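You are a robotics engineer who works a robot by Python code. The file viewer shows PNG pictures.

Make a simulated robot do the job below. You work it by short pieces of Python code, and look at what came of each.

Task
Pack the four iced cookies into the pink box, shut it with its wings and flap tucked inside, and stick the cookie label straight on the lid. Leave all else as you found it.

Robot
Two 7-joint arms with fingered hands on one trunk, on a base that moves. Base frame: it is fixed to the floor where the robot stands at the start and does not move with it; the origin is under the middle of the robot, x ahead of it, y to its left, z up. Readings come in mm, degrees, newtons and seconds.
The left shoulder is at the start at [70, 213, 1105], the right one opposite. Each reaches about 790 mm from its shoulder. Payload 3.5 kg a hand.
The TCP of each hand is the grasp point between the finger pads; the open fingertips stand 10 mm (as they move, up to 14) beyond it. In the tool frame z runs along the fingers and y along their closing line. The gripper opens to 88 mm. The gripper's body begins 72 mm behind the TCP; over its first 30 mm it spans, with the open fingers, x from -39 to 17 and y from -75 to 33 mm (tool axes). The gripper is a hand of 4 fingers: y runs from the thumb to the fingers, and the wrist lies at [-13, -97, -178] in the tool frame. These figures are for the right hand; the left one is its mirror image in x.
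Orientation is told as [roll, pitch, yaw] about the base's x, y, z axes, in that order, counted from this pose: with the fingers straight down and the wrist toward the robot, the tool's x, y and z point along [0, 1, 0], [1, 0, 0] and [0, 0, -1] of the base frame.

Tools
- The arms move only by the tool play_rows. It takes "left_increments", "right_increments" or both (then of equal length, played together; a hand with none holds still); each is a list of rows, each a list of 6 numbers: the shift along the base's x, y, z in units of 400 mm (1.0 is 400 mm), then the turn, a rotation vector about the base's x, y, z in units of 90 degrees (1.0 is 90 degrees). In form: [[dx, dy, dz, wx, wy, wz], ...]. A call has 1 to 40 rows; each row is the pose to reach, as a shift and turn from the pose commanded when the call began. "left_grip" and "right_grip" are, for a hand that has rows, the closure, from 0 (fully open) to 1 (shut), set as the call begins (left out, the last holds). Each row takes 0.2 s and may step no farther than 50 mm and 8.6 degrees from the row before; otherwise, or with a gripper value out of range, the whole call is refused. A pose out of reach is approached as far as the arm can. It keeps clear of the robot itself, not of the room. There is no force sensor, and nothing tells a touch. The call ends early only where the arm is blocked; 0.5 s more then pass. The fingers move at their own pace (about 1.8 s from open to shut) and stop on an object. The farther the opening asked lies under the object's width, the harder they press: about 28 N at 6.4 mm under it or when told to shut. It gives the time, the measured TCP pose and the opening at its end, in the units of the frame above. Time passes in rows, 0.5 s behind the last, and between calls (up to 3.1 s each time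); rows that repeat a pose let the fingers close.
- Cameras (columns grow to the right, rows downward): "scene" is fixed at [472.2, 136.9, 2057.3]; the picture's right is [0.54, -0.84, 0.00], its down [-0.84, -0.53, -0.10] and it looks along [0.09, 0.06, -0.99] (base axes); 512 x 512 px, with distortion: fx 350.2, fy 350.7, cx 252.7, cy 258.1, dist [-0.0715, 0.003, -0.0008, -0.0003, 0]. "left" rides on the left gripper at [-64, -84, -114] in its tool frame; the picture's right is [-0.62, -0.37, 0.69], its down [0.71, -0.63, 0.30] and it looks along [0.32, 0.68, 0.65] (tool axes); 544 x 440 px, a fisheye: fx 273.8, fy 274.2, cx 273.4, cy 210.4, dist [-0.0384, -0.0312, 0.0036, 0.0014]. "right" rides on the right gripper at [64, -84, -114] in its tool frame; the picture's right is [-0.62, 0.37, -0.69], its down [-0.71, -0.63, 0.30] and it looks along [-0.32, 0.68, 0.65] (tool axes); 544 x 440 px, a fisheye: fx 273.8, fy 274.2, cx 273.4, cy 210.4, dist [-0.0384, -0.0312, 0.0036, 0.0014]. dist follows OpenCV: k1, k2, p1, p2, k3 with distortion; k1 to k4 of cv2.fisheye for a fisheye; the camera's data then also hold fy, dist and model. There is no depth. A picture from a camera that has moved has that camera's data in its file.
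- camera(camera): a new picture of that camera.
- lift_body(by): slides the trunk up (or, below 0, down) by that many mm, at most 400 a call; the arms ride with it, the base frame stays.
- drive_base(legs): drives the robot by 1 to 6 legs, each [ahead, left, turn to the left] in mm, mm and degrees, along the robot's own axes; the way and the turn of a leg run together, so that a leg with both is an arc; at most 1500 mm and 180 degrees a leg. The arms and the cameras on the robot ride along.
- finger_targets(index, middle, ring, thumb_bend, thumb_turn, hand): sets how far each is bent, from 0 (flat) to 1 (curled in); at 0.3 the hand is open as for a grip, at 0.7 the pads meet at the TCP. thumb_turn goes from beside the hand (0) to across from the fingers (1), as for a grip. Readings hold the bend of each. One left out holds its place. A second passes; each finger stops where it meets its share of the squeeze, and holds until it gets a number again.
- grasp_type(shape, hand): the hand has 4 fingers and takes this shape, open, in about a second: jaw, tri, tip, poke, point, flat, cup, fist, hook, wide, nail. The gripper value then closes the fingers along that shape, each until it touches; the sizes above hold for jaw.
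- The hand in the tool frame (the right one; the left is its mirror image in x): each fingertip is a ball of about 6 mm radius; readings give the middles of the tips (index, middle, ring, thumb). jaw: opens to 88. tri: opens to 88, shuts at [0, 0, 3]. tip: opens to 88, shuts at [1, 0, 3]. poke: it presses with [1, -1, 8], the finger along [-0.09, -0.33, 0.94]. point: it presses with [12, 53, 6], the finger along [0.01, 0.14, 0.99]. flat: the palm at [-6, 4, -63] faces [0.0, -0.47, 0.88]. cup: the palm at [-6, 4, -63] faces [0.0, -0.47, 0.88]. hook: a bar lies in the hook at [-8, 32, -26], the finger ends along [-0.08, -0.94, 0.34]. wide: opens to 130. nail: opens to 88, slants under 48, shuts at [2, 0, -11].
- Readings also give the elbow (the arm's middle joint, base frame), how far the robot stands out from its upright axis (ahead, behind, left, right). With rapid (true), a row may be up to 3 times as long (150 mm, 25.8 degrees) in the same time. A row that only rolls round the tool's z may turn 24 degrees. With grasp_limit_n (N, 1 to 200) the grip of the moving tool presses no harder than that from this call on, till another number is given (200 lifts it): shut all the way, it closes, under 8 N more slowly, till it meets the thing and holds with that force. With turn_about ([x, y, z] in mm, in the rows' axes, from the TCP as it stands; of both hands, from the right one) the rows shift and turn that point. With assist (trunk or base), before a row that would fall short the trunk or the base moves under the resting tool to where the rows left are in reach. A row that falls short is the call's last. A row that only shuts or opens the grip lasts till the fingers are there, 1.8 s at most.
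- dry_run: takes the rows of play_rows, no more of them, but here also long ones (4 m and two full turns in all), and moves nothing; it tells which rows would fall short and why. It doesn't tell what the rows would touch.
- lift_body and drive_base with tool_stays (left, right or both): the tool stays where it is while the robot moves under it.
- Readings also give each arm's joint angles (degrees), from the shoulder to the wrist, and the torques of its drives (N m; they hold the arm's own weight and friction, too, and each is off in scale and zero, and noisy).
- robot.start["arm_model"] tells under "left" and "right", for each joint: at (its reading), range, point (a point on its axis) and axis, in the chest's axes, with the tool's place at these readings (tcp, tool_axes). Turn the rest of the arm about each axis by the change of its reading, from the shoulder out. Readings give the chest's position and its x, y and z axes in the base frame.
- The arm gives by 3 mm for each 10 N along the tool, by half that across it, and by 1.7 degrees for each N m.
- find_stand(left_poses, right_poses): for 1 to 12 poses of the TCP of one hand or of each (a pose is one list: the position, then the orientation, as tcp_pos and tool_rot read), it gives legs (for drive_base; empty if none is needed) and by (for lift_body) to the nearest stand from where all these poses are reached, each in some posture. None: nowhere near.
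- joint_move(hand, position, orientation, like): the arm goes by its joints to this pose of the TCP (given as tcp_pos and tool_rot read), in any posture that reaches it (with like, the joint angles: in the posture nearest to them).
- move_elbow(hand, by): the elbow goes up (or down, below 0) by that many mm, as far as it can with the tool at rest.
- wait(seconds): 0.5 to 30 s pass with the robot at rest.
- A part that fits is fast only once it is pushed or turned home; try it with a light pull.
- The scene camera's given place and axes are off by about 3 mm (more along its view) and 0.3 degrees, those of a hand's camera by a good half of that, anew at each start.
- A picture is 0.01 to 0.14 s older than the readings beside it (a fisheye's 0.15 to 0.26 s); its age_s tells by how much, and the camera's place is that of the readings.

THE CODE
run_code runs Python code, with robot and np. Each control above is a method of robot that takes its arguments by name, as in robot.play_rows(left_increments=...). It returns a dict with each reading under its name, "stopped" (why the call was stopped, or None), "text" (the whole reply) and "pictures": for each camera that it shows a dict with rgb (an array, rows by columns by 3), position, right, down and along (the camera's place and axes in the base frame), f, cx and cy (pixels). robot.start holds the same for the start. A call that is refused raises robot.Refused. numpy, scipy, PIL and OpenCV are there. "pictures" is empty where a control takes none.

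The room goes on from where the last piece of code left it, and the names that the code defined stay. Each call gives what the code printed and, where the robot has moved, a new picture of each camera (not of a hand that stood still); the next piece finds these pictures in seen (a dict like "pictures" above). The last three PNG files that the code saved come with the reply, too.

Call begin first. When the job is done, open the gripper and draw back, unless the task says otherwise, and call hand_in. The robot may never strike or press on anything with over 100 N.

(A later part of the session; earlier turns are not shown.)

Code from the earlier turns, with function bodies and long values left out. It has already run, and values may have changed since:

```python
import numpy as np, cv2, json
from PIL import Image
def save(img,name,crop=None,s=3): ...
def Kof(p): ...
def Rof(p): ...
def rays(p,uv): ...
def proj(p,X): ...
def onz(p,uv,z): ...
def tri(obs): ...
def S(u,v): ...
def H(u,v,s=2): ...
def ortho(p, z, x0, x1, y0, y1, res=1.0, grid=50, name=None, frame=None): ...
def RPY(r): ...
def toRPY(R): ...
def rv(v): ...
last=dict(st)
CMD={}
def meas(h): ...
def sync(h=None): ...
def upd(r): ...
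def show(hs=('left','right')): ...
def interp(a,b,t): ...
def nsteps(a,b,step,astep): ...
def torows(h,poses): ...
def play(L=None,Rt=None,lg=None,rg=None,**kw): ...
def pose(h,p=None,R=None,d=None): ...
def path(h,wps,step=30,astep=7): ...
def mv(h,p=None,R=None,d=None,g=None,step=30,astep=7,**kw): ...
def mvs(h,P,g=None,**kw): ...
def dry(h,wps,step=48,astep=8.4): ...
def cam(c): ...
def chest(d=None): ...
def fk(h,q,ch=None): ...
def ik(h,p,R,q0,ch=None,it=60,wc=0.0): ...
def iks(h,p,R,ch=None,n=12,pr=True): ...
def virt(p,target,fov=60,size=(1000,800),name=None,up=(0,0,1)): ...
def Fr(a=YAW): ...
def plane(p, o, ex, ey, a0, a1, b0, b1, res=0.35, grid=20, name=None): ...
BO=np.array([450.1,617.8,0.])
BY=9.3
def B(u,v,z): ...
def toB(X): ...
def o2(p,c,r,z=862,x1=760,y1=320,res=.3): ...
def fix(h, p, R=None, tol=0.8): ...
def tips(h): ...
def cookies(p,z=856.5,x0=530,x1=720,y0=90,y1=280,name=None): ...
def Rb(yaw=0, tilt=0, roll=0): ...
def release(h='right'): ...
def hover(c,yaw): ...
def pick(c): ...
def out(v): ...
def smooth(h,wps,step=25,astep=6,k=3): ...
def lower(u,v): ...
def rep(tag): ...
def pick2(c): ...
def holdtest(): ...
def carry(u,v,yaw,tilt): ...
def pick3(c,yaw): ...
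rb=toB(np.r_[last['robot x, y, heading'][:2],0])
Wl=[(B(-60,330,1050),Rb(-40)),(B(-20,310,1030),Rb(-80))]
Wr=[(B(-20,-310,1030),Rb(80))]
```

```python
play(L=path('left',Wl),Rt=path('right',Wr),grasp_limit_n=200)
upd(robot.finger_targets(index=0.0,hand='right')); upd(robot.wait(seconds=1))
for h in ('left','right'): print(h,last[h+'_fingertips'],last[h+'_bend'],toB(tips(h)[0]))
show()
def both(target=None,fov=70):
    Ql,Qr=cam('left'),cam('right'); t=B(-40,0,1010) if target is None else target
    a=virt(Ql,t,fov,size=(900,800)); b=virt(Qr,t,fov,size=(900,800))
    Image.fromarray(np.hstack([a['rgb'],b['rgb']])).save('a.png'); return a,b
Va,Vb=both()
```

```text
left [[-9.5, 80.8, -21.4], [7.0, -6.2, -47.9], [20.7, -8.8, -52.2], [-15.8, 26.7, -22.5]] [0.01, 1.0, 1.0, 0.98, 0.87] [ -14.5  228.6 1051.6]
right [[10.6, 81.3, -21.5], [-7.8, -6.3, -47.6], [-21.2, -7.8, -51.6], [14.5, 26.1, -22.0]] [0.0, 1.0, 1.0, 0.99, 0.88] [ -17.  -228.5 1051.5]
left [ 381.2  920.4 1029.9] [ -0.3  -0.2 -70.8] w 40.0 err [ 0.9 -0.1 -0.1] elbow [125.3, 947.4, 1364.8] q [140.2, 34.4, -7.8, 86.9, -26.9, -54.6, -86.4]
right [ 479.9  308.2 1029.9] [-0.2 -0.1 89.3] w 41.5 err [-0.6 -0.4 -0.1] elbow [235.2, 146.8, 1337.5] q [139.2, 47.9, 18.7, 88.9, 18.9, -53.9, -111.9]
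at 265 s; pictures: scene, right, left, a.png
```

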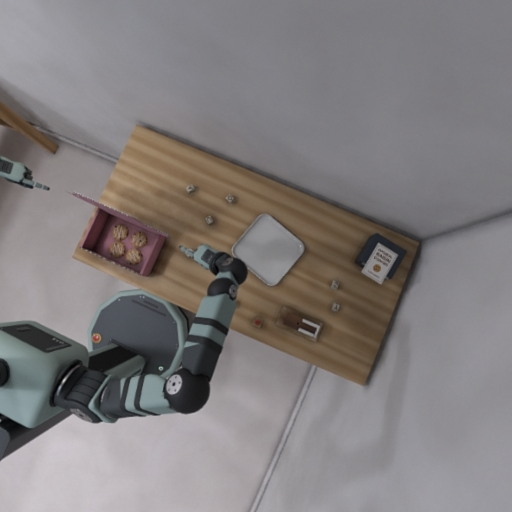

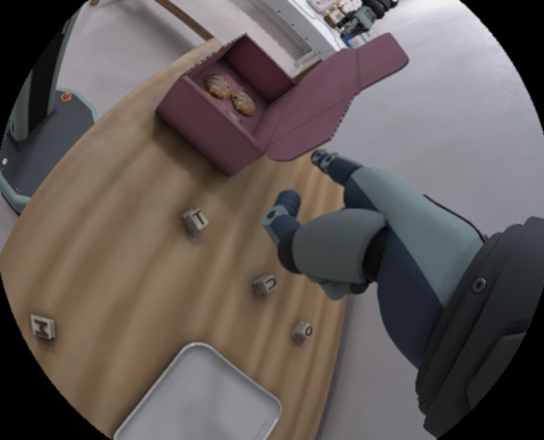

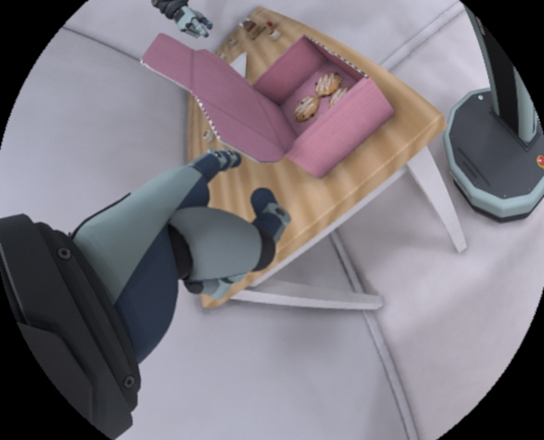

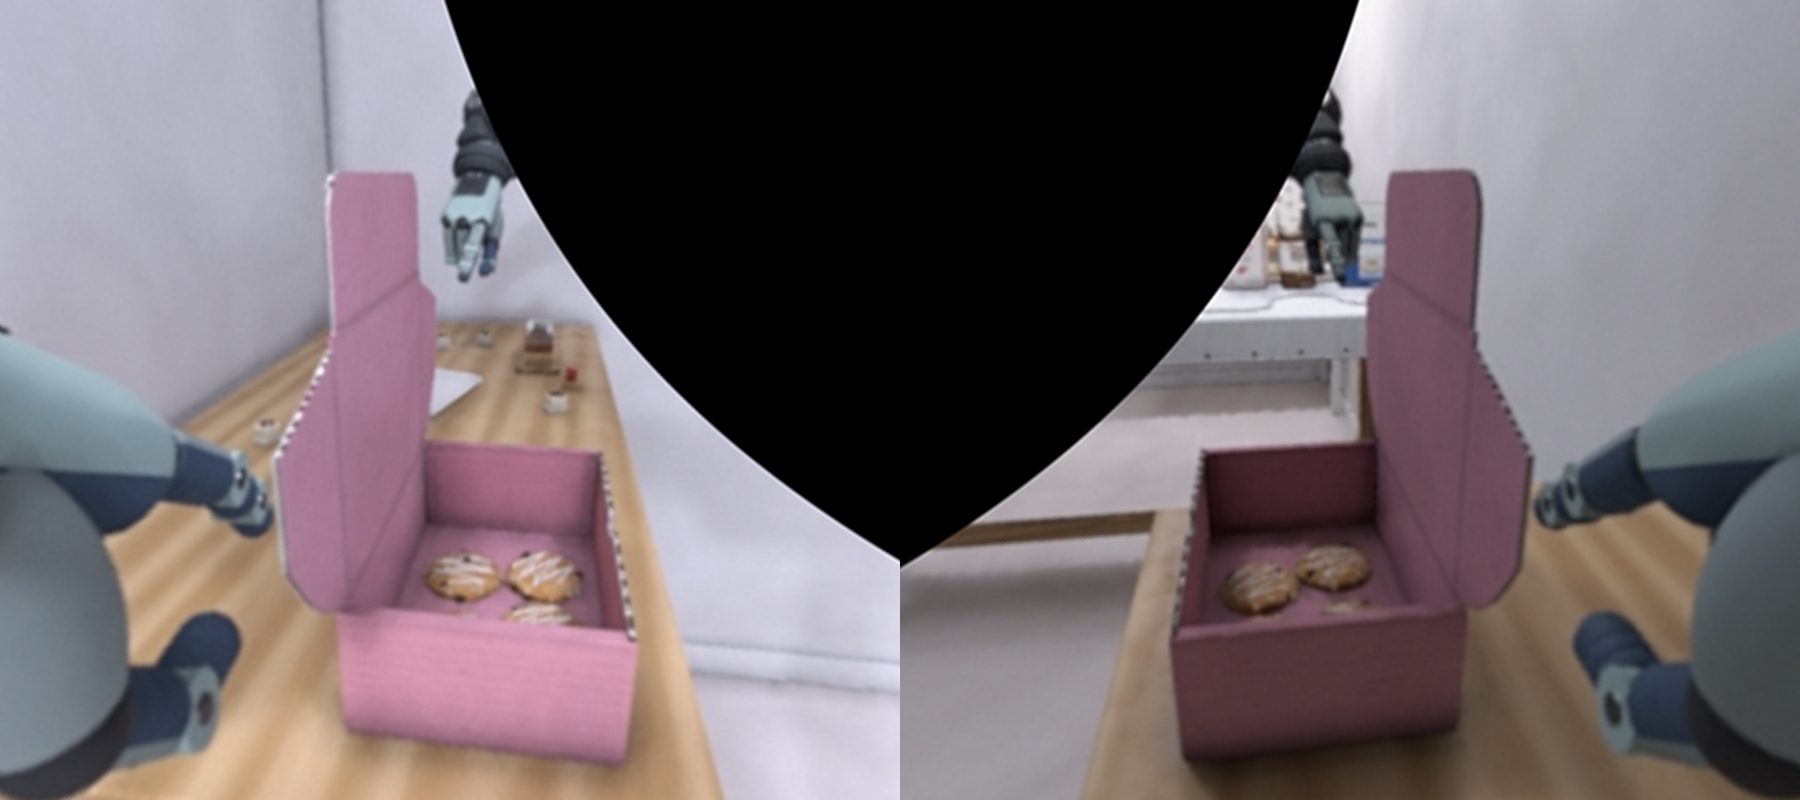

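```python
HZ=932.
def lidaxes(al):
    a=np.radians(al); return np.array([-np.cos(a),0,np.sin(a)]),np.array([-np.sin(a),0,-np.cos(a)])
def LP(al,s,v,n):
    es,en=lidaxes(al); q=np.array([0,v,HZ])+s*es+n*en; return B(*q)
WING=[(2,0),(8,18),(20,35),(40,52),(66,68),(112,68),(136,0)]
def wire(al,bl,br,ga):
    L=[]
    L.append([B(0,116.5,931),B(-148,116.5,931),B(-148,-116.5,931),B(0,-116.5,931),B(0,116.5,931)])
    L.append([B(0,116.5,852),B(-148,116.5,852),B(-148,-116.5,852),B(0,-116.5,852),B(0,116.5,852)])
    L.append([LP(al,0,104.5,0),LP(al,144,104.5,0),LP(al,144,-104.5,0),LP(al,0,-104.5,0)])
    for s,b in ((1,bl),(-1,br)):
        b=np.radians(b); L.append([LP(al,a,s*(104.5+w*np.cos(b)),w*np.sin(b)) for a,w in WING])
    g=np.radians(ga); L.append([LP(al,144+f*np.cos(g),v,f*np.sin(g)) for f,v in [(0,99.5),(52,99.5),(65,94),(71,80),(71,-80),(65,-94),(52,-99.5),(0,-99.5)]])
    return L
def overlay(V,args):
    im=V['rgb'].copy()
    for l in wire(*args):
        l=np.array(l); pts=np.vstack([np.linspace(l[i],l[i+1],12) for i in range(len(l)-1)])
        for u,v in proj(V,pts):
            if 0<=u<im.shape[1] and 0<=v<im.shape[0]: cv2.circle(im,(int(u),int(v)),1,(0,255,0),-1)
    return im
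def look(args,target=None,fov=70,fresh=True):
    global Va,Vb,Vs,QQ
    if fresh: QQ={c:cam(c) for c in ('left','right','scene')}
    t=B(-50,0,1000) if target is None else target
    Va=virt(QQ['left'],t,fov,size=(900,800)); Vb=virt(QQ['right'],t,fov,size=(900,800)); Vs=virt(QQ['scene'],B(-50,0,980),22,size=(900,600),up=Fr(BY)[:,0])
    Image.fromarray(np.hstack([overlay(Va,args),overlay(Vb,args)])).save('a.png'); Image.fromarray(overlay(Vs,args)).save('b.png')
TIP={'left':np.array([-10,81,-21.4]),'right':np.array([10.3,81,-21.4])}
SG={'left':1,'right':-1}
def tp(h,X,R): return np.array(X)-R@TIP[h],R
def wingtip(h,al,be,s=72,w=52,r=7.5):
    b=np.radians(be); return LP(al,s,SG[h]*(104.5+w*np.cos(b)+r*np.sin(b)),w*np.sin(b)-r*np.cos(b))
RW={'left':Rb(-86),'right':Rb(86)}
def two(fn,step=20,astep=6,**kw):
    return play(L=path('left',fn('left'),step,astep),Rt=path('right',fn('right'),step,astep),**kw)
two(lambda h:[tp(h,wingtip(h,90,0,w=100,r=22),RW[h]),tp(h,wingtip(h,90,0,r=22),RW[h])])
two(lambda h:[tp(h,wingtip(h,90,b),RW[h]) for b in range(-5,46,5)])
show(); print([toB(tips(h)[0]) for h in SG])
look((90,45,45,0))
```

```text
left [386.4 840.1 982.4] [ -0.2   0.1 -76.6] w 42.4 err [-0.1  1.6 -0.2] elbow [163.4, 916.5, 1358.6] q [133.6, 26.2, -2.8, 94.6, -27.5, -42.9, -88.3]
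right [461.4 388.9 983.3] [-0.2 -0.3 95.1] w 42.6 err [0.9 0.5 0.7] elbow [265.3, 172.5, 1325.3] q [129.7, 43.4, 26.3, 96.1, 14.4, -43.3, -108.7]
[array([ -30.3,  146.3, 1005.5]), array([ -29.3, -144.7, 1007.2])]
at 270 s; pictures: scene, right, left, a.png, b.png
```

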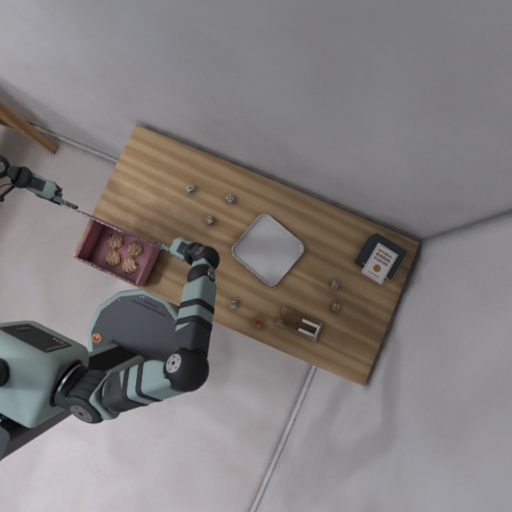

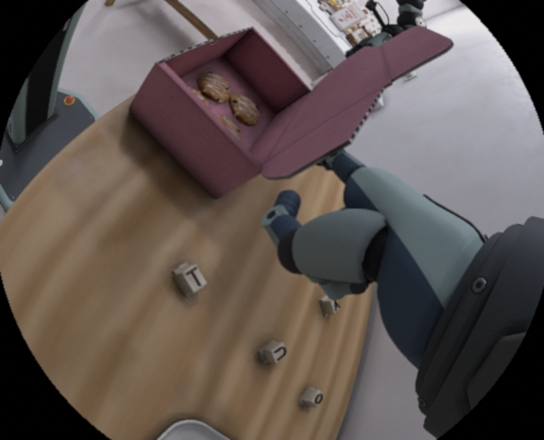

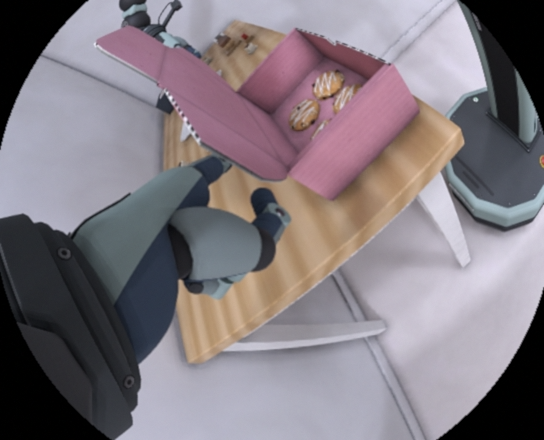

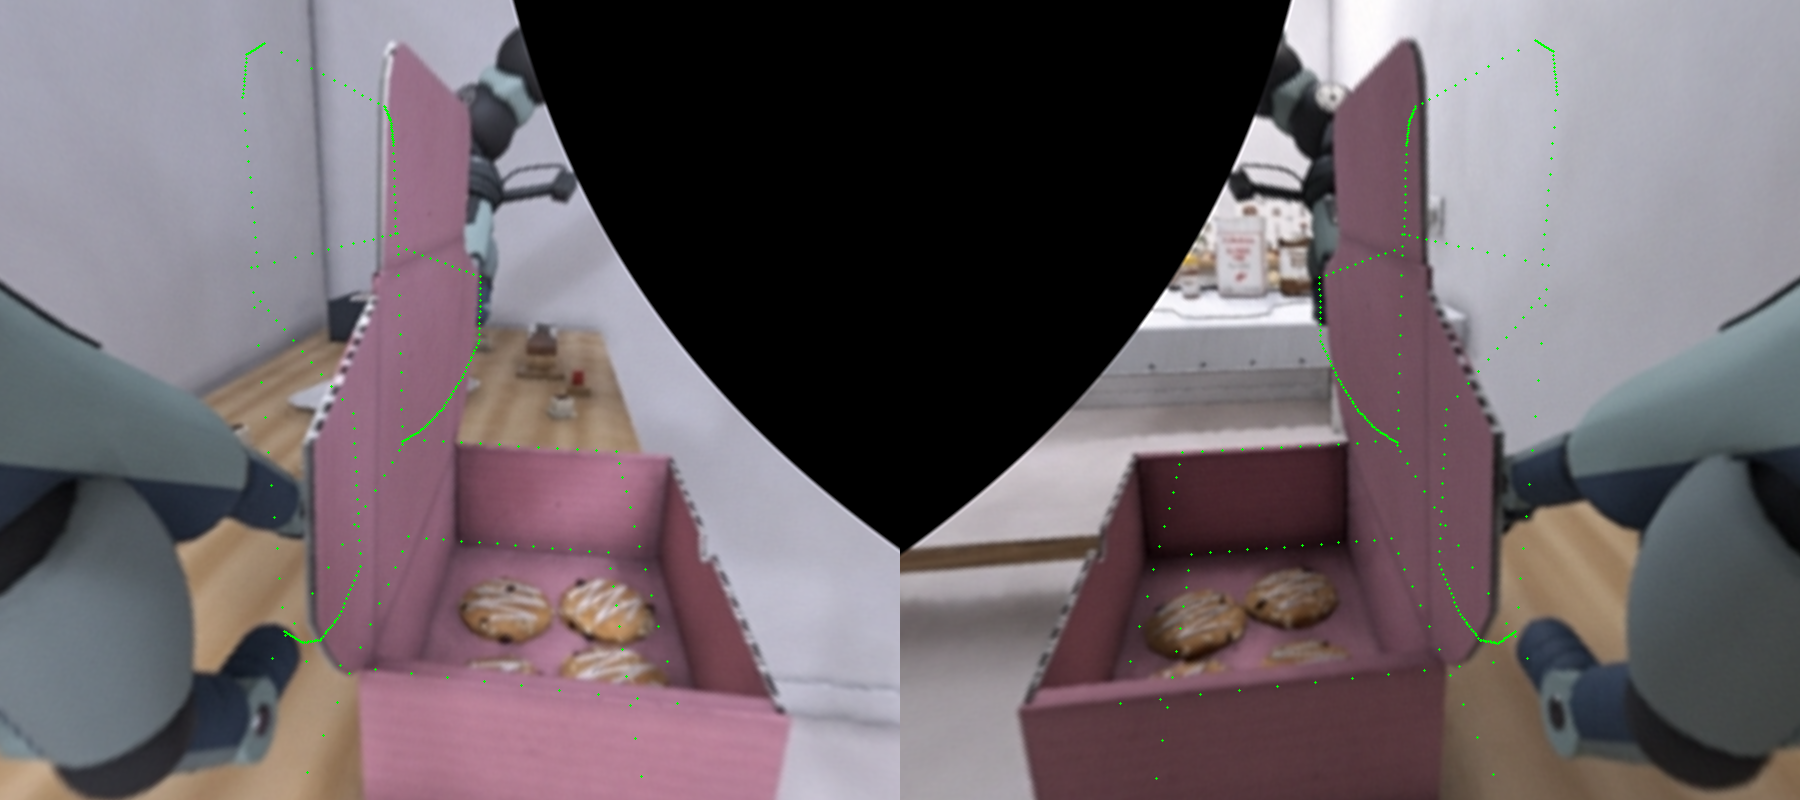

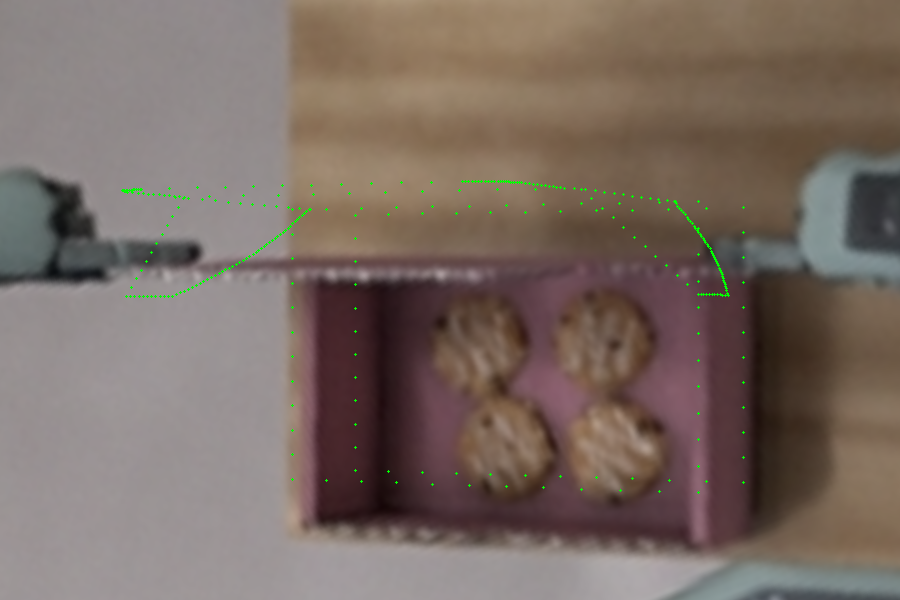

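```python
two(lambda h:[pose(h,d=Fr(BY)@[12,0,0]),pose(h,d=Fr(BY)@[12,SG[h]*70,0]),pose(h,d=Fr(BY)@[-70,SG[h]*70,20])])
QQ={c:cam(c) for c in ('left','right','scene')}
def rim(z=931,u0=-220,u1=40):
    F=Fr(BY); ims=[plane(QQ[c],B(0,0,z),-F[:,1],F[:,0],-160,160,u0,u1,res=.36) for c in ('left','right')]
    Image.fromarray(np.hstack(ims)).save('a.png')
rim()
```

```text
at 273 s; pictures: scene, right, left, a.png
```

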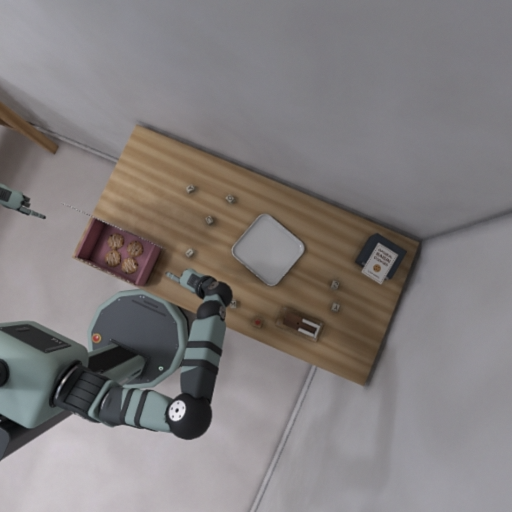

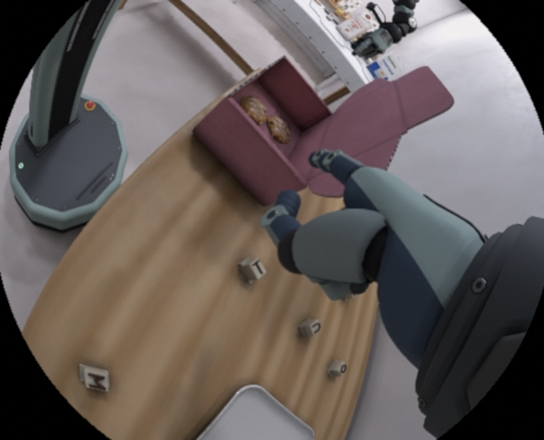

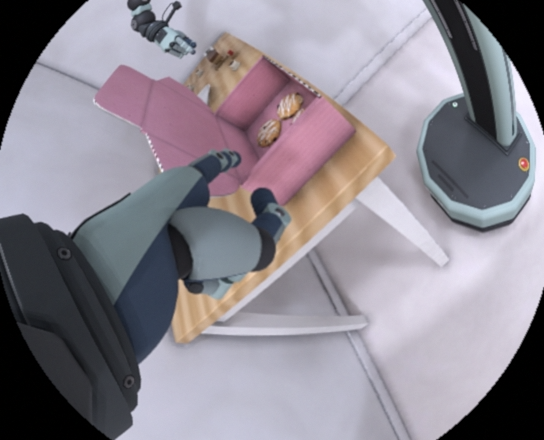

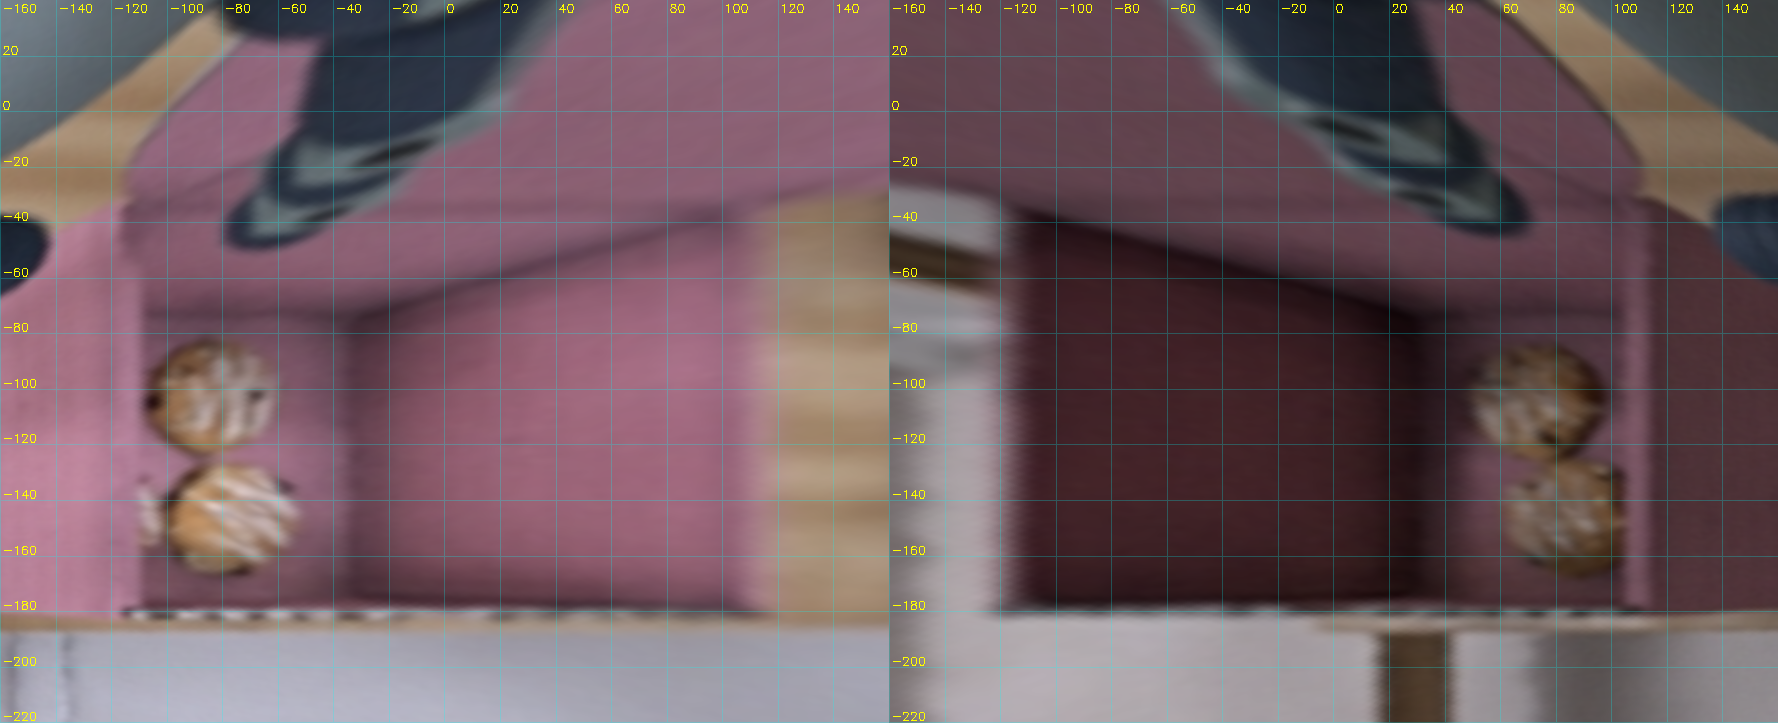

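```python
BO0=BO.copy()
BO=B(-35,2.5,0)
c,C=chest()
for back in (0,70):
  ch=(c-back*Fr()[:,0],C)
  for p,R in [(B(-145,-35,990),Rb(0)),(B(-145,-35,905),Rb(0)),(B(-75,-35,905),Rb(0))]:
    print(back,toB(p)); iks('left',p,R,ch,n=3)
  print('right wing'); iks('right',*tp('right',B(70+20,-155,1004),RW['right']),ch,n=3)
```

```text
0 [-145.  -35.  990.]
  q [135.9 -15.3  69.5 132.   67.2   8.3  54.1] margin 8 elbow [ 192.3  681.3 1393.8]
0 [-145.  -35.  905.]
  q [117.3 -22.9  59.5 125.9  73.1  22.7  57.9] margin 0 elbow [ 236.5  654.3 1308.8]
0 [-75. -35. 905.]
  q [114.  -12.8  55.9 114.9  66.5  24.3  36.6] margin 10 elbow [ 253.3  706.5 1301.6]
  q [  41.1   13.6  104.1  118.1  -24.7  107.4 -127.4] margin 8 elbow [166.4 825.5 985. ]
right wing
  q [ 113.    32.7   36.9   65.    18.2  -57.9 -112.4] margin 56 elbow [ 311.8  228.1 1280.8]
  q [115.9  29.3  22.8  66.   -6.2 -58.4 -95.2] margin 52 elbow [ 312.   238.2 1292.2]
70 [-145.  -35.  990.]
  q [130.3  -8.5  62.2 120.3  63.7  10.9  35.6] margin 14 elbow [ 145.4  708.9 1377.6]
70 [-145.  -35.  905.]
  q [114.  -12.8  55.9 114.9  66.5  24.3  36.6] margin 10 elbow [ 184.2  695.2 1301.6]
  q [  41.1   13.6  104.1  118.1  -24.7  107.4 -127.4] margin 8 elbow [ 97.3 814.1 985. ]
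70 [-75. -35. 905.]
  q [109.4  -6.1  55.5 101.1  61.1  23.2  16.7] margin 17 elbow [ 193.8  731.1 1282.7]
  q [  35.2    7.1  122.   105.6  -14.    98.9 -135.5] margin 16 elbow [ 87.3 781.9 968.6]
right wing
  q [ 90.6  14.4  36.4  11.2  -0.  -85.3 -98.1] margin 9 elbow [ 272.1  310.8 1181.1]
at 273 s; pictures: none, as the robot has not moved
```

```python
mv('left',B(-110,300,1020),Rb(-15))
upd(robot.grasp_type(shape='jaw',hand='left'))
upd(robot.drive_base(legs=[[-20,-120,0]])); upd(robot.wait(seconds=1)); sync(); show()
W=[(B(-145,-35,985),Rb(0))]
r=dry('left',W+[(B(-145,-35,905),Rb(0)),(B(-75,-35,905),Rb(0))])
if 'every row' in r['text']:
    mvs('left',path('left',W),g=0.5)
    mv('right',B(-90,-300,1000),Rb(80))
    show(); look((87,0,0,0))
```

```text
left [ 259.4  770.4 1019.3] [ 0.1  0.  -5.9] w 87.7 err [0. 0. 0.] elbow [89.8, 714.1, 1459.3] q [158.6, 8.3, -43.0, 142.3, -38.9, 6.2, -52.6]
right [ 400.3  184.8 1004.1] [-0.1  0.  95. ] w 40.2 err [0. 0. 0.] elbow [193.9, -5.7, 1339.2] q [150.6, 54.0, 8.9, 107.3, 21.8, -46.4, -119.2]
left hand would fall short: row 1, 2, 3, 4, 5, 6, 7, 8, 9 (row 1: joint 4 at its end (1 is at the shoulder); short by 29.0 mm and 2.0 degrees; another posture of the arm reaches the last pose; with assist the robot looks for a place from which the rows are in reach)
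left fingertips at the last pose, as now bent (base frame): [[397.0, 571.0, 904.0], [395.0, 585.0, 903.0], [394.0, 599.0, 906.0], [298.0, 560.0, 905.0]]
at 279 s; pictures: scene, right, left
```

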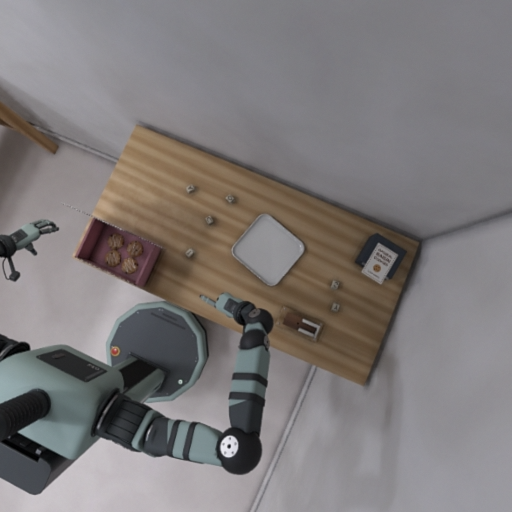

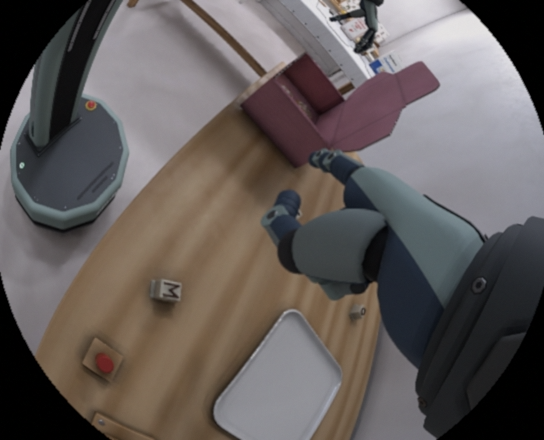

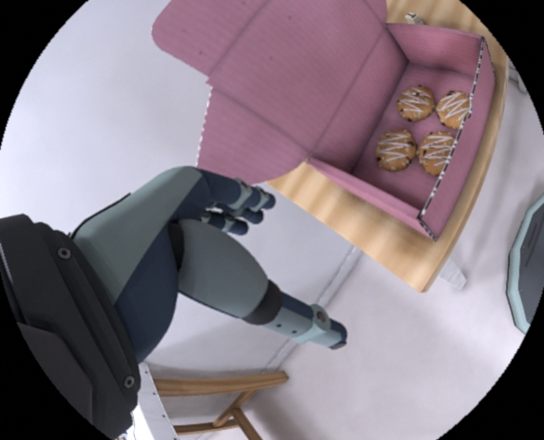

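```python
upd(robot.drive_base(legs=[[-60,0,0]])); upd(robot.wait(seconds=1)); sync()
W=[(B(-140,100,985),Rb(-10)),(B(-145,-35,975),Rb(0))]
r=dry('left',W+[(B(-145,-35,905),Rb(0)),(B(-75,-35,905),Rb(0))])
if 'every row' in r['text']:
    mvs('left',path('left',W),g=0.5)
    mv('right',B(-90,-300,1000),Rb(80))
    show(); QQ={c:cam(c) for c in ('left','right','scene')}; rim(932,-200,40)
```

```text
left hand would fall short: row 6 (row 6: the arm would meet the robot's body; short by 42.0 mm and 3.0 degrees; another posture of the arm reaches the last pose; with assist the robot looks for a place from which the rows are in reach)
left fingertips at the last pose, as now bent (base frame): [[398.0, 571.0, 903.0], [395.0, 585.0, 902.0], [394.0, 599.0, 905.0], [298.0, 560.0, 904.0]]
at 282 s; pictures: scene, right, left
```

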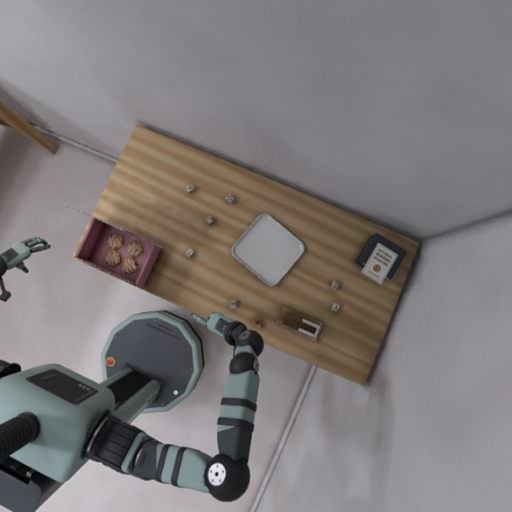

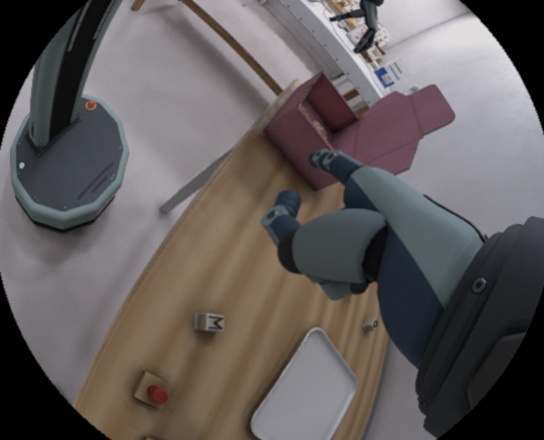

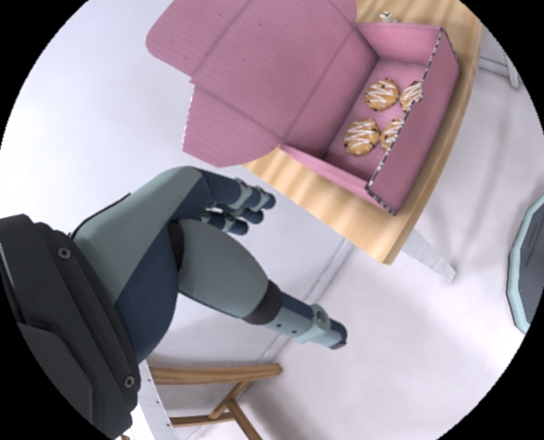

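```python
p=B(-200,230,1020);R=Rb(-10)
o=iks('left',p,R,n=6)
q,e,m,pt=ik('left',p,R,[150,25,30,135,40,10,-10]);print(q,e,m,pt[3])
upd(robot.joint_move(hand='left',position=list(map(float,p)),orientation=list(map(float,toRPY(R))),like=list(map(float,q)))); CMD['left']=(p,R); show(['left'])
W=[(B(-150,100,985),Rb(-10)),(B(-145,-35,975),Rb(0))]
r=dry('left',W+[(B(-145,-35,905),Rb(0)),(B(-75,-35,905),Rb(0))])
if 'every row' in r['text']:
    mvs('left',path('left',W),g=0.5)
    mv('right',B(-90,-300,1000),Rb(80))
    show(); QQ={c:cam(c) for c in ('left','right','scene')}; rim(932,-200,40)
```

```text
q [ 97.1 101.6 101.  138.4  70.1   4.7 -62.3] margin 6 elbow [-158.7  908.2 1201.6]
  q [145.9   4.5 -61.  138.6 -59.4   4.  -53.8] margin 5 elbow [  85.2  697.4 1433.9]
[170.   22.8 -44.  139.1 -22.3   2.5 -56.2] 0.04018261988931077 0.0 [ -36.1  763.7 1456.5]
left [ 180.3  809.9 1020.2] [ 0.   0.2 -0.9] w 87.7 err [-0.3  0.6  0.2] elbow [-6.1, 741.6, 1460.9] q [164.6, 17.3, -47.8, 139.2, -31.6, 2.4, -55.7]
left hand would fall short: row 6 (row 6: the arm would meet the robot's body; short by 21.0 mm and 2.0 degrees; another posture of the arm reaches the last pose; with assist the robot looks for a place from which the rows are in reach)
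left fingertips at the last pose, as now bent (base frame): [[397.0, 571.0, 903.0], [395.0, 585.0, 902.0], [393.0, 599.0, 905.0], [297.0, 560.0, 904.0]]
at 283 s; pictures: scene, left
```

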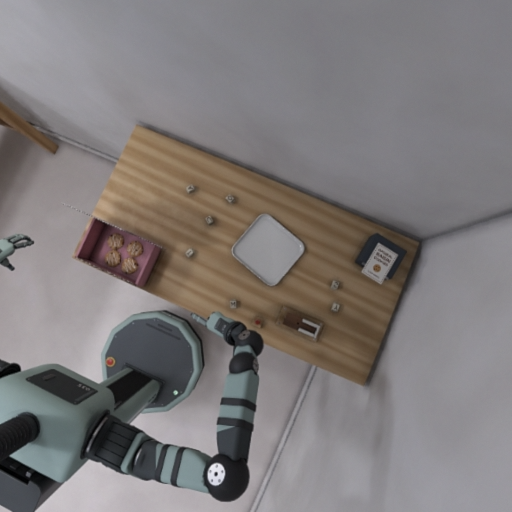

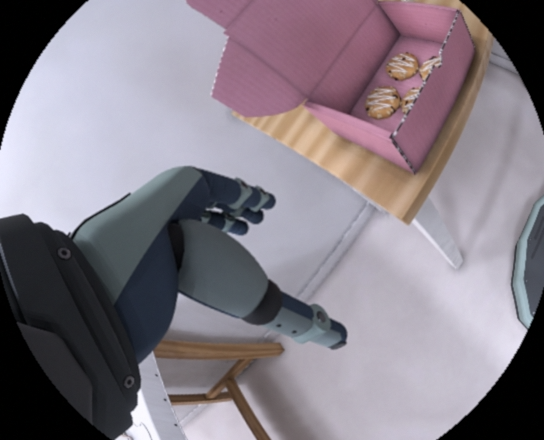

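```python
upd(robot.lift_body(by=50)); upd(robot.wait(seconds=0.5)); sync()
W=[(B(-170,150,985),Rb(-10))]
r=dry('left',W)
mvs('left',path('left',W),g=0.5); show(['left'])
W=[(B(-145,-35,975),Rb(0))]
r=dry('left',W+[(B(-145,-35,905),Rb(0)),(B(-75,-35,905),Rb(0))])
iks('left',*CMD['left'],n=6);iks('left',*W[0],n=6);
```

```text
every row is in reach
left fingertips at the last pose, as now bent (base frame): [[273.0, 730.0, 983.0], [274.0, 744.0, 982.0], [275.0, 758.0, 985.0], [173.0, 736.0, 983.0]]
left [225.1 733.3 984.8] [ 0.  -0.3 -0.5] w 43.3 err [ 2.  -1.9 -0.2] elbow [99.0, 744.9, 1449.8] q [140.3, 15.4, -25.9, 140.0, -31.7, 29.8, -46.6]
every row is in reach
left fingertips at the last pose, as now bent (base frame): [[375.0, 568.0, 902.0], [373.0, 582.0, 902.0], [371.0, 596.0, 905.0], [318.0, 564.0, 902.0]]
  q [ 76.9  84.   97.  139.2  57.6  30.1 -54.2] margin 5 elbow [ -68.   918.2 1239.8]
  q [ 99.7  83.7  72.5 139.2  54.7  29.9 -54. ] margin 5 elbow [ -66.5  918.2 1251.3]
  q [137.2   9.8 -30.  139.4 -39.1  29.2 -45.9] margin 5 elbow [ 121.7  719.3 1444.2]
  q [145.7  28.4 -17.9 139.6 -15.   28.6 -48. ] margin 4 elbow [  61.2  794.4 1445.4]
  q [122.7   7.4  44.7 132.4  55.6  32.5  26.7] margin 12 elbow [ 173.8  680.6 1391.7]
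  q [  39.9   33.5  107.7  132.7  -48.3  106.7 -152. ] margin 8 elbow [  70.1  787.8 1054.9]
at 287 s; pictures: scene, right, left
```

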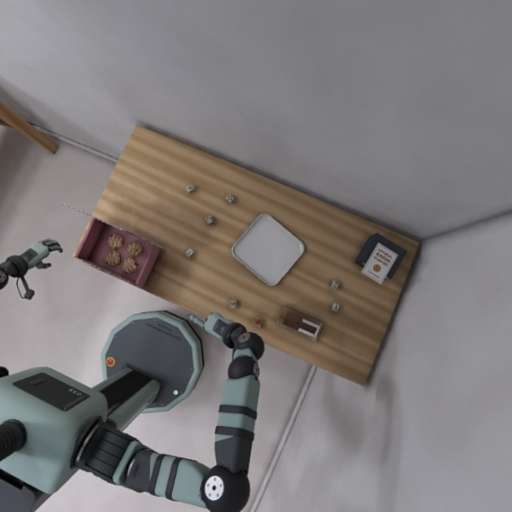

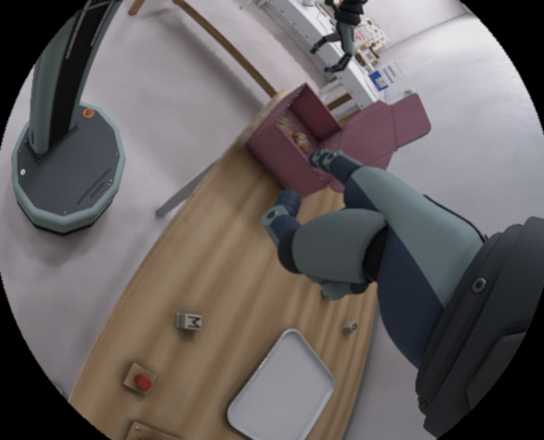

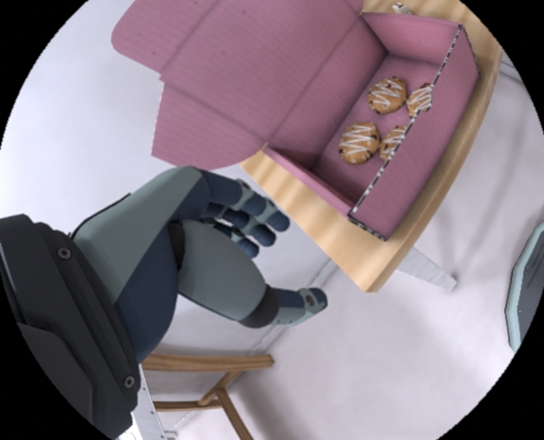

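```python
mv('left',B(-145.5,-40,965),Rb(0))
mv('right',B(-70,-320,1000),Rb(80))
show(); QQ={c:cam(c) for c in ('left','right','scene')}; rim(932,-200,40); print(toB(tips('left')))
```

```text
left [277.3 553.4 963.8] [ 0.  -0.1  9.3] w 43.7 err [-0.7  1.8 -1.2] elbow [162.6, 610.0, 1419.7] q [130.2, -6.7, 32.8, 132.4, 39.3, 32.0, 32.1]
right [ 398.3  286.2 1000.7] [ 0.2 -0.3 89.4] w 40.2 err [ 0.5 -1.3  0.7] elbow [217.3, 51.8, 1358.1] q [124.9, 41.4, 27.5, 99.1, 10.1, -33.2, -101.5]
[[-118.   -43.5  960.9]
 [-117.7  -28.7  960.8]
 [-117.8  -15.   963.6]
 [-175.4  -37.9  961.7]]
at 291 s; pictures: scene, right, left, a.png
```

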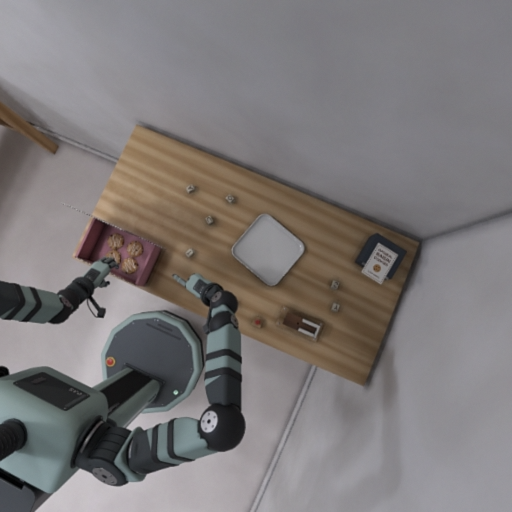

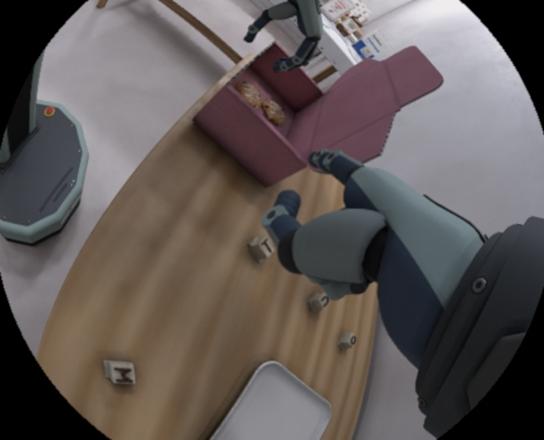

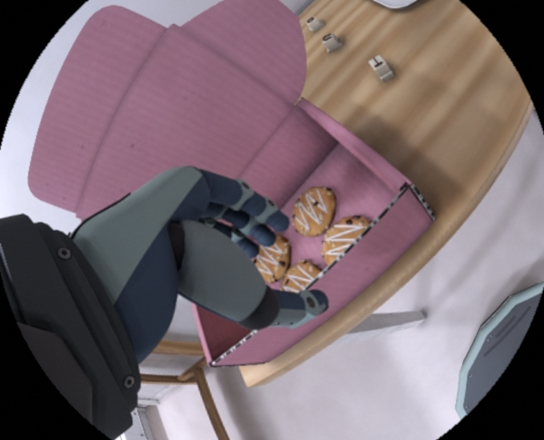

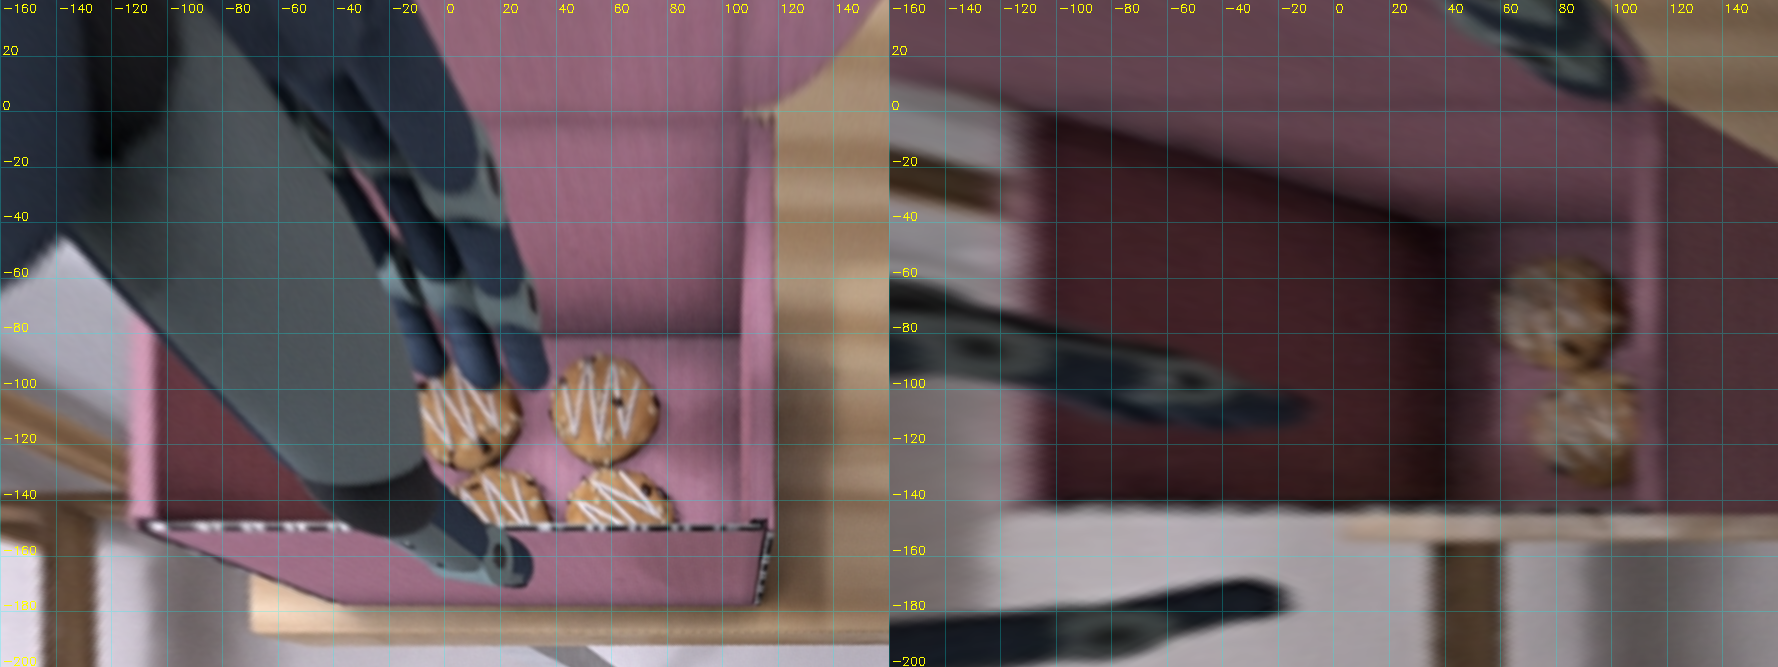

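```python
mv('left',B(-147,-40,908),step=15)
mvs('left',[CMD['left']]*8,g=1.0,grasp_limit_n=15)
print(last['left_gripper_width'],last['left_fingertips'],last['left_joint torques'])
mv('left',B(-87,-45,908),step=8); show(['left']); print(last['left_fingertips'],last['left_joint torques'])
BO=B(60,-5,0)
QQ={c:cam(c) for c in ('left','right','scene')}; rim(932,-200,40)
```

```text
0.0 [[-4.6, 3.0, 3.0], [9.1, 2.6, 2.8], [23.1, 2.4, 0.0], [0.9, -7.7, 1.8]] [12.68, 2.66, 0.43, 0.47, 0.49, 0.36, 0.12]
left [336.2 557.7 907.2] [ 0.  -0.1  9.3] w 0.0 err [-0.4  1.6 -0.8] elbow [193.0, 616.9, 1362.0] q [118.1, -6.9, 25.3, 114.7, 30.9, 30.8, 19.7]
[[-4.7, 3.1, 4.3], [9.2, 1.5, 2.8], [22.4, 1.4, -0.3], [-0.5, -8.8, 1.8]] [13.58, 2.9, 0.56, -1.15, 0.18, 0.61, 0.12]
at 298 s; pictures: scene, left, a.png
```

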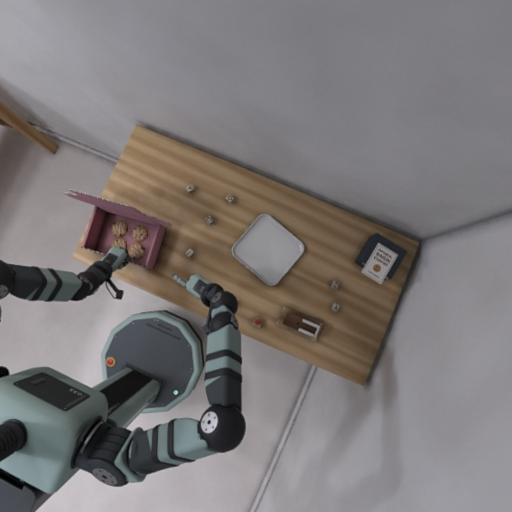

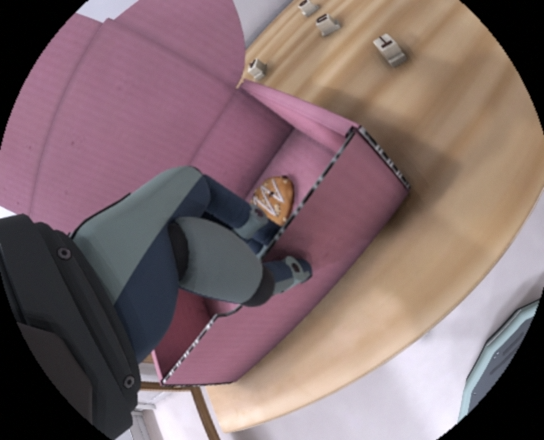

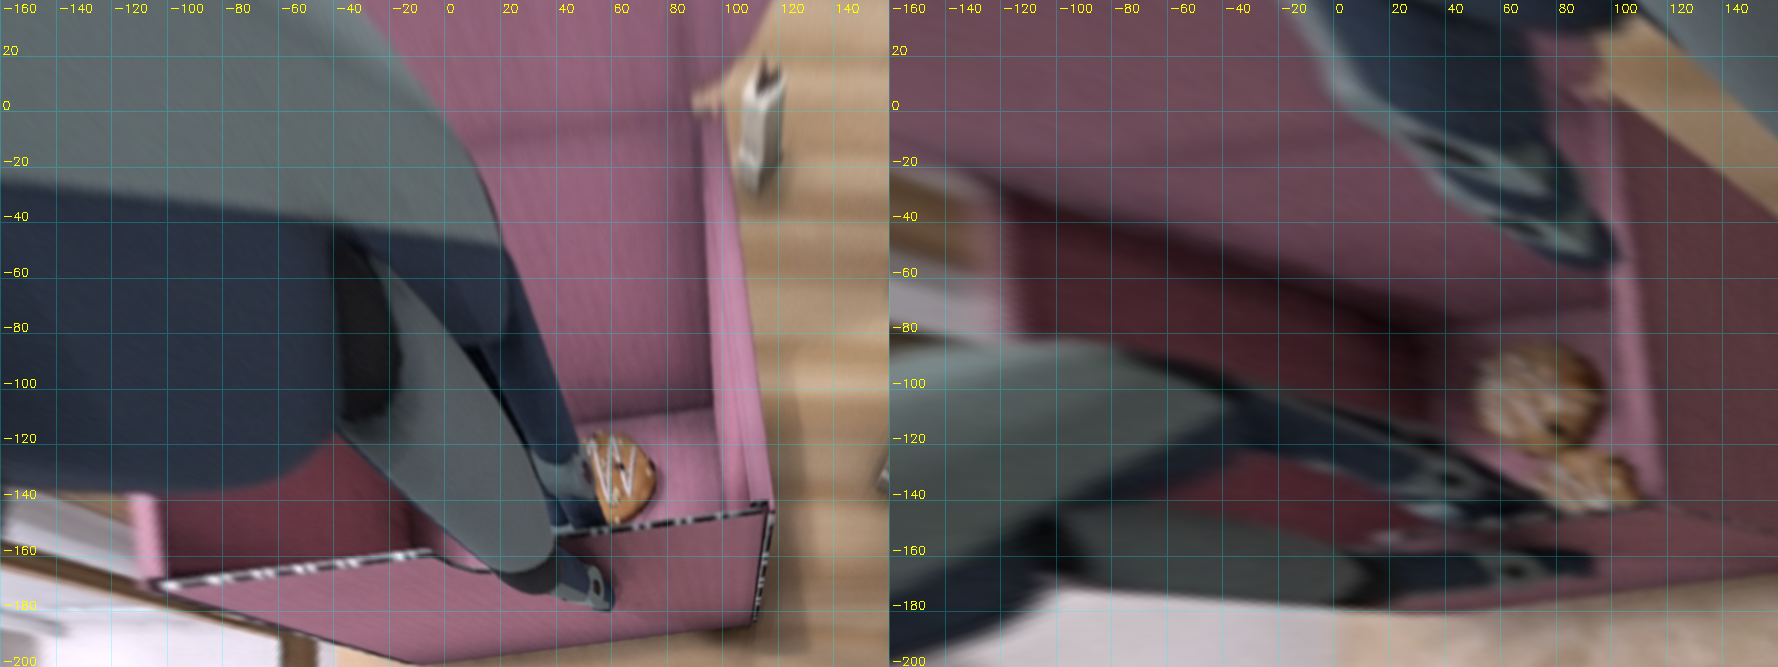

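```python
mv('left',R=rv([0,0,-7])@CMD['left'][1],astep=2)
from scipy.optimize import minimize
def polys(x):
    ox,oy,yw,al,bl,br,ga=x[:7]
    F=Fr(yw); O=np.array([ox,oy,0]); es,en=lidaxes(al)
    def b(u,v,z): return O+F@np.array([u,v,z])
    def lp(s,v,n): return b(*(np.array([1,v,HZ+1])+s*es+n*en))
    c=[(3,116.5),(-147.5,116.5),(-147.5,-116.5),(3,-116.5)]
    P=[[b(*c[i],852),b(*c[(i+1)%4],852),b(*c[(i+1)%4],932),b(*c[i],932)] for i in range(4)]
    P.append([b(*k,854) for k in c])
    P.append([lp(0,104.5,0),lp(144,104.5,0),lp(144,-104.5,0),lp(0,-104.5,0)])
    for s,be in ((1,bl),(-1,br)):
        be=np.radians(be); P.append([lp(a,s*(104.5+w*np.cos(be)),w*np.sin(be)) for a,w in WING])
    g=np.radians(ga); P.append([lp(144+f*np.cos(g),v,f*np.sin(g)) for f,v in [(0,99.5),(52,99.5),(65,94),(71,80),(71,-80),(65,-94),(52,-99.5),(0,-99.5)]])
    return [np.array(p) for p in P]
def sub(p,n=4):
    t=np.arange(n)[None,:,None]/n; return (p[:,None]*(1-t)+np.roll(p,-1,0)[:,None]*t).reshape(-1,3)
def classes(p):
    f=cv2.GaussianBlur(p['rgb'],(3,3),0.6).astype(np.float32); r,g,b=f[...,0],f[...,1],f[...,2]; s=f.sum(2)+1
    pink=((r-g)/s>0.055)&((b-g)/s>0.008)&(s>45)
    wood=((g-b)/s>0.035)&((r-g)/s>0.03)&(s>120)
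    grey=(np.abs(r-g)/s<0.02)&(r>=g-1)&(np.abs(b-g)/s<0.03)&(s>300)
    return pink.astype(np.float32),((wood|grey)&~pink).astype(np.float32)
def render(p,P):
    m=np.zeros(p['rgb'].shape[:2],np.uint8)
    for q in P:
        uv=proj(p,sub(q,6)); uv=uv[uv[:,0]>-5000]
        if len(uv)>2: cv2.fillPoly(m,[np.round(np.clip(uv,-2000,2000)*16).astype(np.int32)],255,cv2.LINE_AA,4)
    return m.astype(np.float32)/255
def fit(x0,free=range(7),cams=('left','right','scene'),QQ_=None,pr=True):
    Qs=QQ_ or QQ; W={}
    for c in cams:
        pk,bg=classes(Qs[c]); W[c]=cv2.GaussianBlur(bg-pk,(0,0),1.0)*(3 if c=='scene' else 1)
    free=list(free); sc=np.array([3,3,1,3,8,8,6.])
    def cost(d):
        x=np.array(x0,float); x[free]+=d*sc[free]; P=polys(x)
        return sum(float((render(Qs[c],P)*W[c]).sum()) for c in cams)+2*float((d**2).sum())
    d=np.zeros(len(free)); best=cost(d)
    for stp in (3,1.5,.7,.3,.15):
        for it in range(8):
            imp=False
            for i in range(len(d)):
                for s in (1,-1):
                    e=d.copy(); e[i]+=s*stp; c_=cost(e)
                    if c_<best: best=c_;d=e;imp=True;break
            if not imp: break
    x=np.array(x0,float); x[free]+=d*sc[free]
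    if pr: print('fit: shift from start',(np.r_[x[:2],0]-BO0)@Fr(9.3),'yaw %.1f lid %.1f wingL %.1f wingR %.1f flap %.1f'%tuple(x[2:]))
    return x
def setbox(x):
    global BO,BY,BX
    BX=np.array(x); BO=np.array([x[0],x[1],0.]); BY=x[2]
def shot(x=None,fov=75,target=None,ov=True):
    global Va,Vb,Vs
    x=BX if x is None else x
    t=B(-50,0,990) if target is None else target
    Va=virt(QQ['left'],t,fov,size=(900,800)); Vb=virt(QQ['right'],t,fov,size=(900,800)); Vs=virt(QQ['scene'],B(-50,0,960),22,size=(900,600),up=Fr(BY)[:,0])
    def o(V):
        im=V['rgb'].copy()
        if ov:
          for q in polys(x):
            q=sub(q,8); ok=(q-V['position'])@V['along']>10
            for u,v in proj(V,q[ok]):
                if 0<=u<im.shape[1] and 0<=v<im.shape[0]: cv2.circle(im,(int(u),int(v)),1,(0,255,0),-1)
        return im
    Image.fromarray(np.hstack([o(Va),o(Vb)])).save('a.png'); Image.fromarray(o(Vs)).save('b.png')
def snap():
    global QQ
    QQ={c:cam(c) for c in ('left','right','scene')}
import time
snap(); t=time.time()
x=fit([BO[0],BO[1],9.3,88,0,0,0]); print(time.time()-t); setbox(x); shot()
```

```text
fit: shift from start [16.8  8.9  0. ] yaw 14.2 lid 88.9 wingL 0.0 wingR 0.0 flap -5.4
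0.685781717300415
at 299 s; pictures: scene, left, a.png, b.png
```

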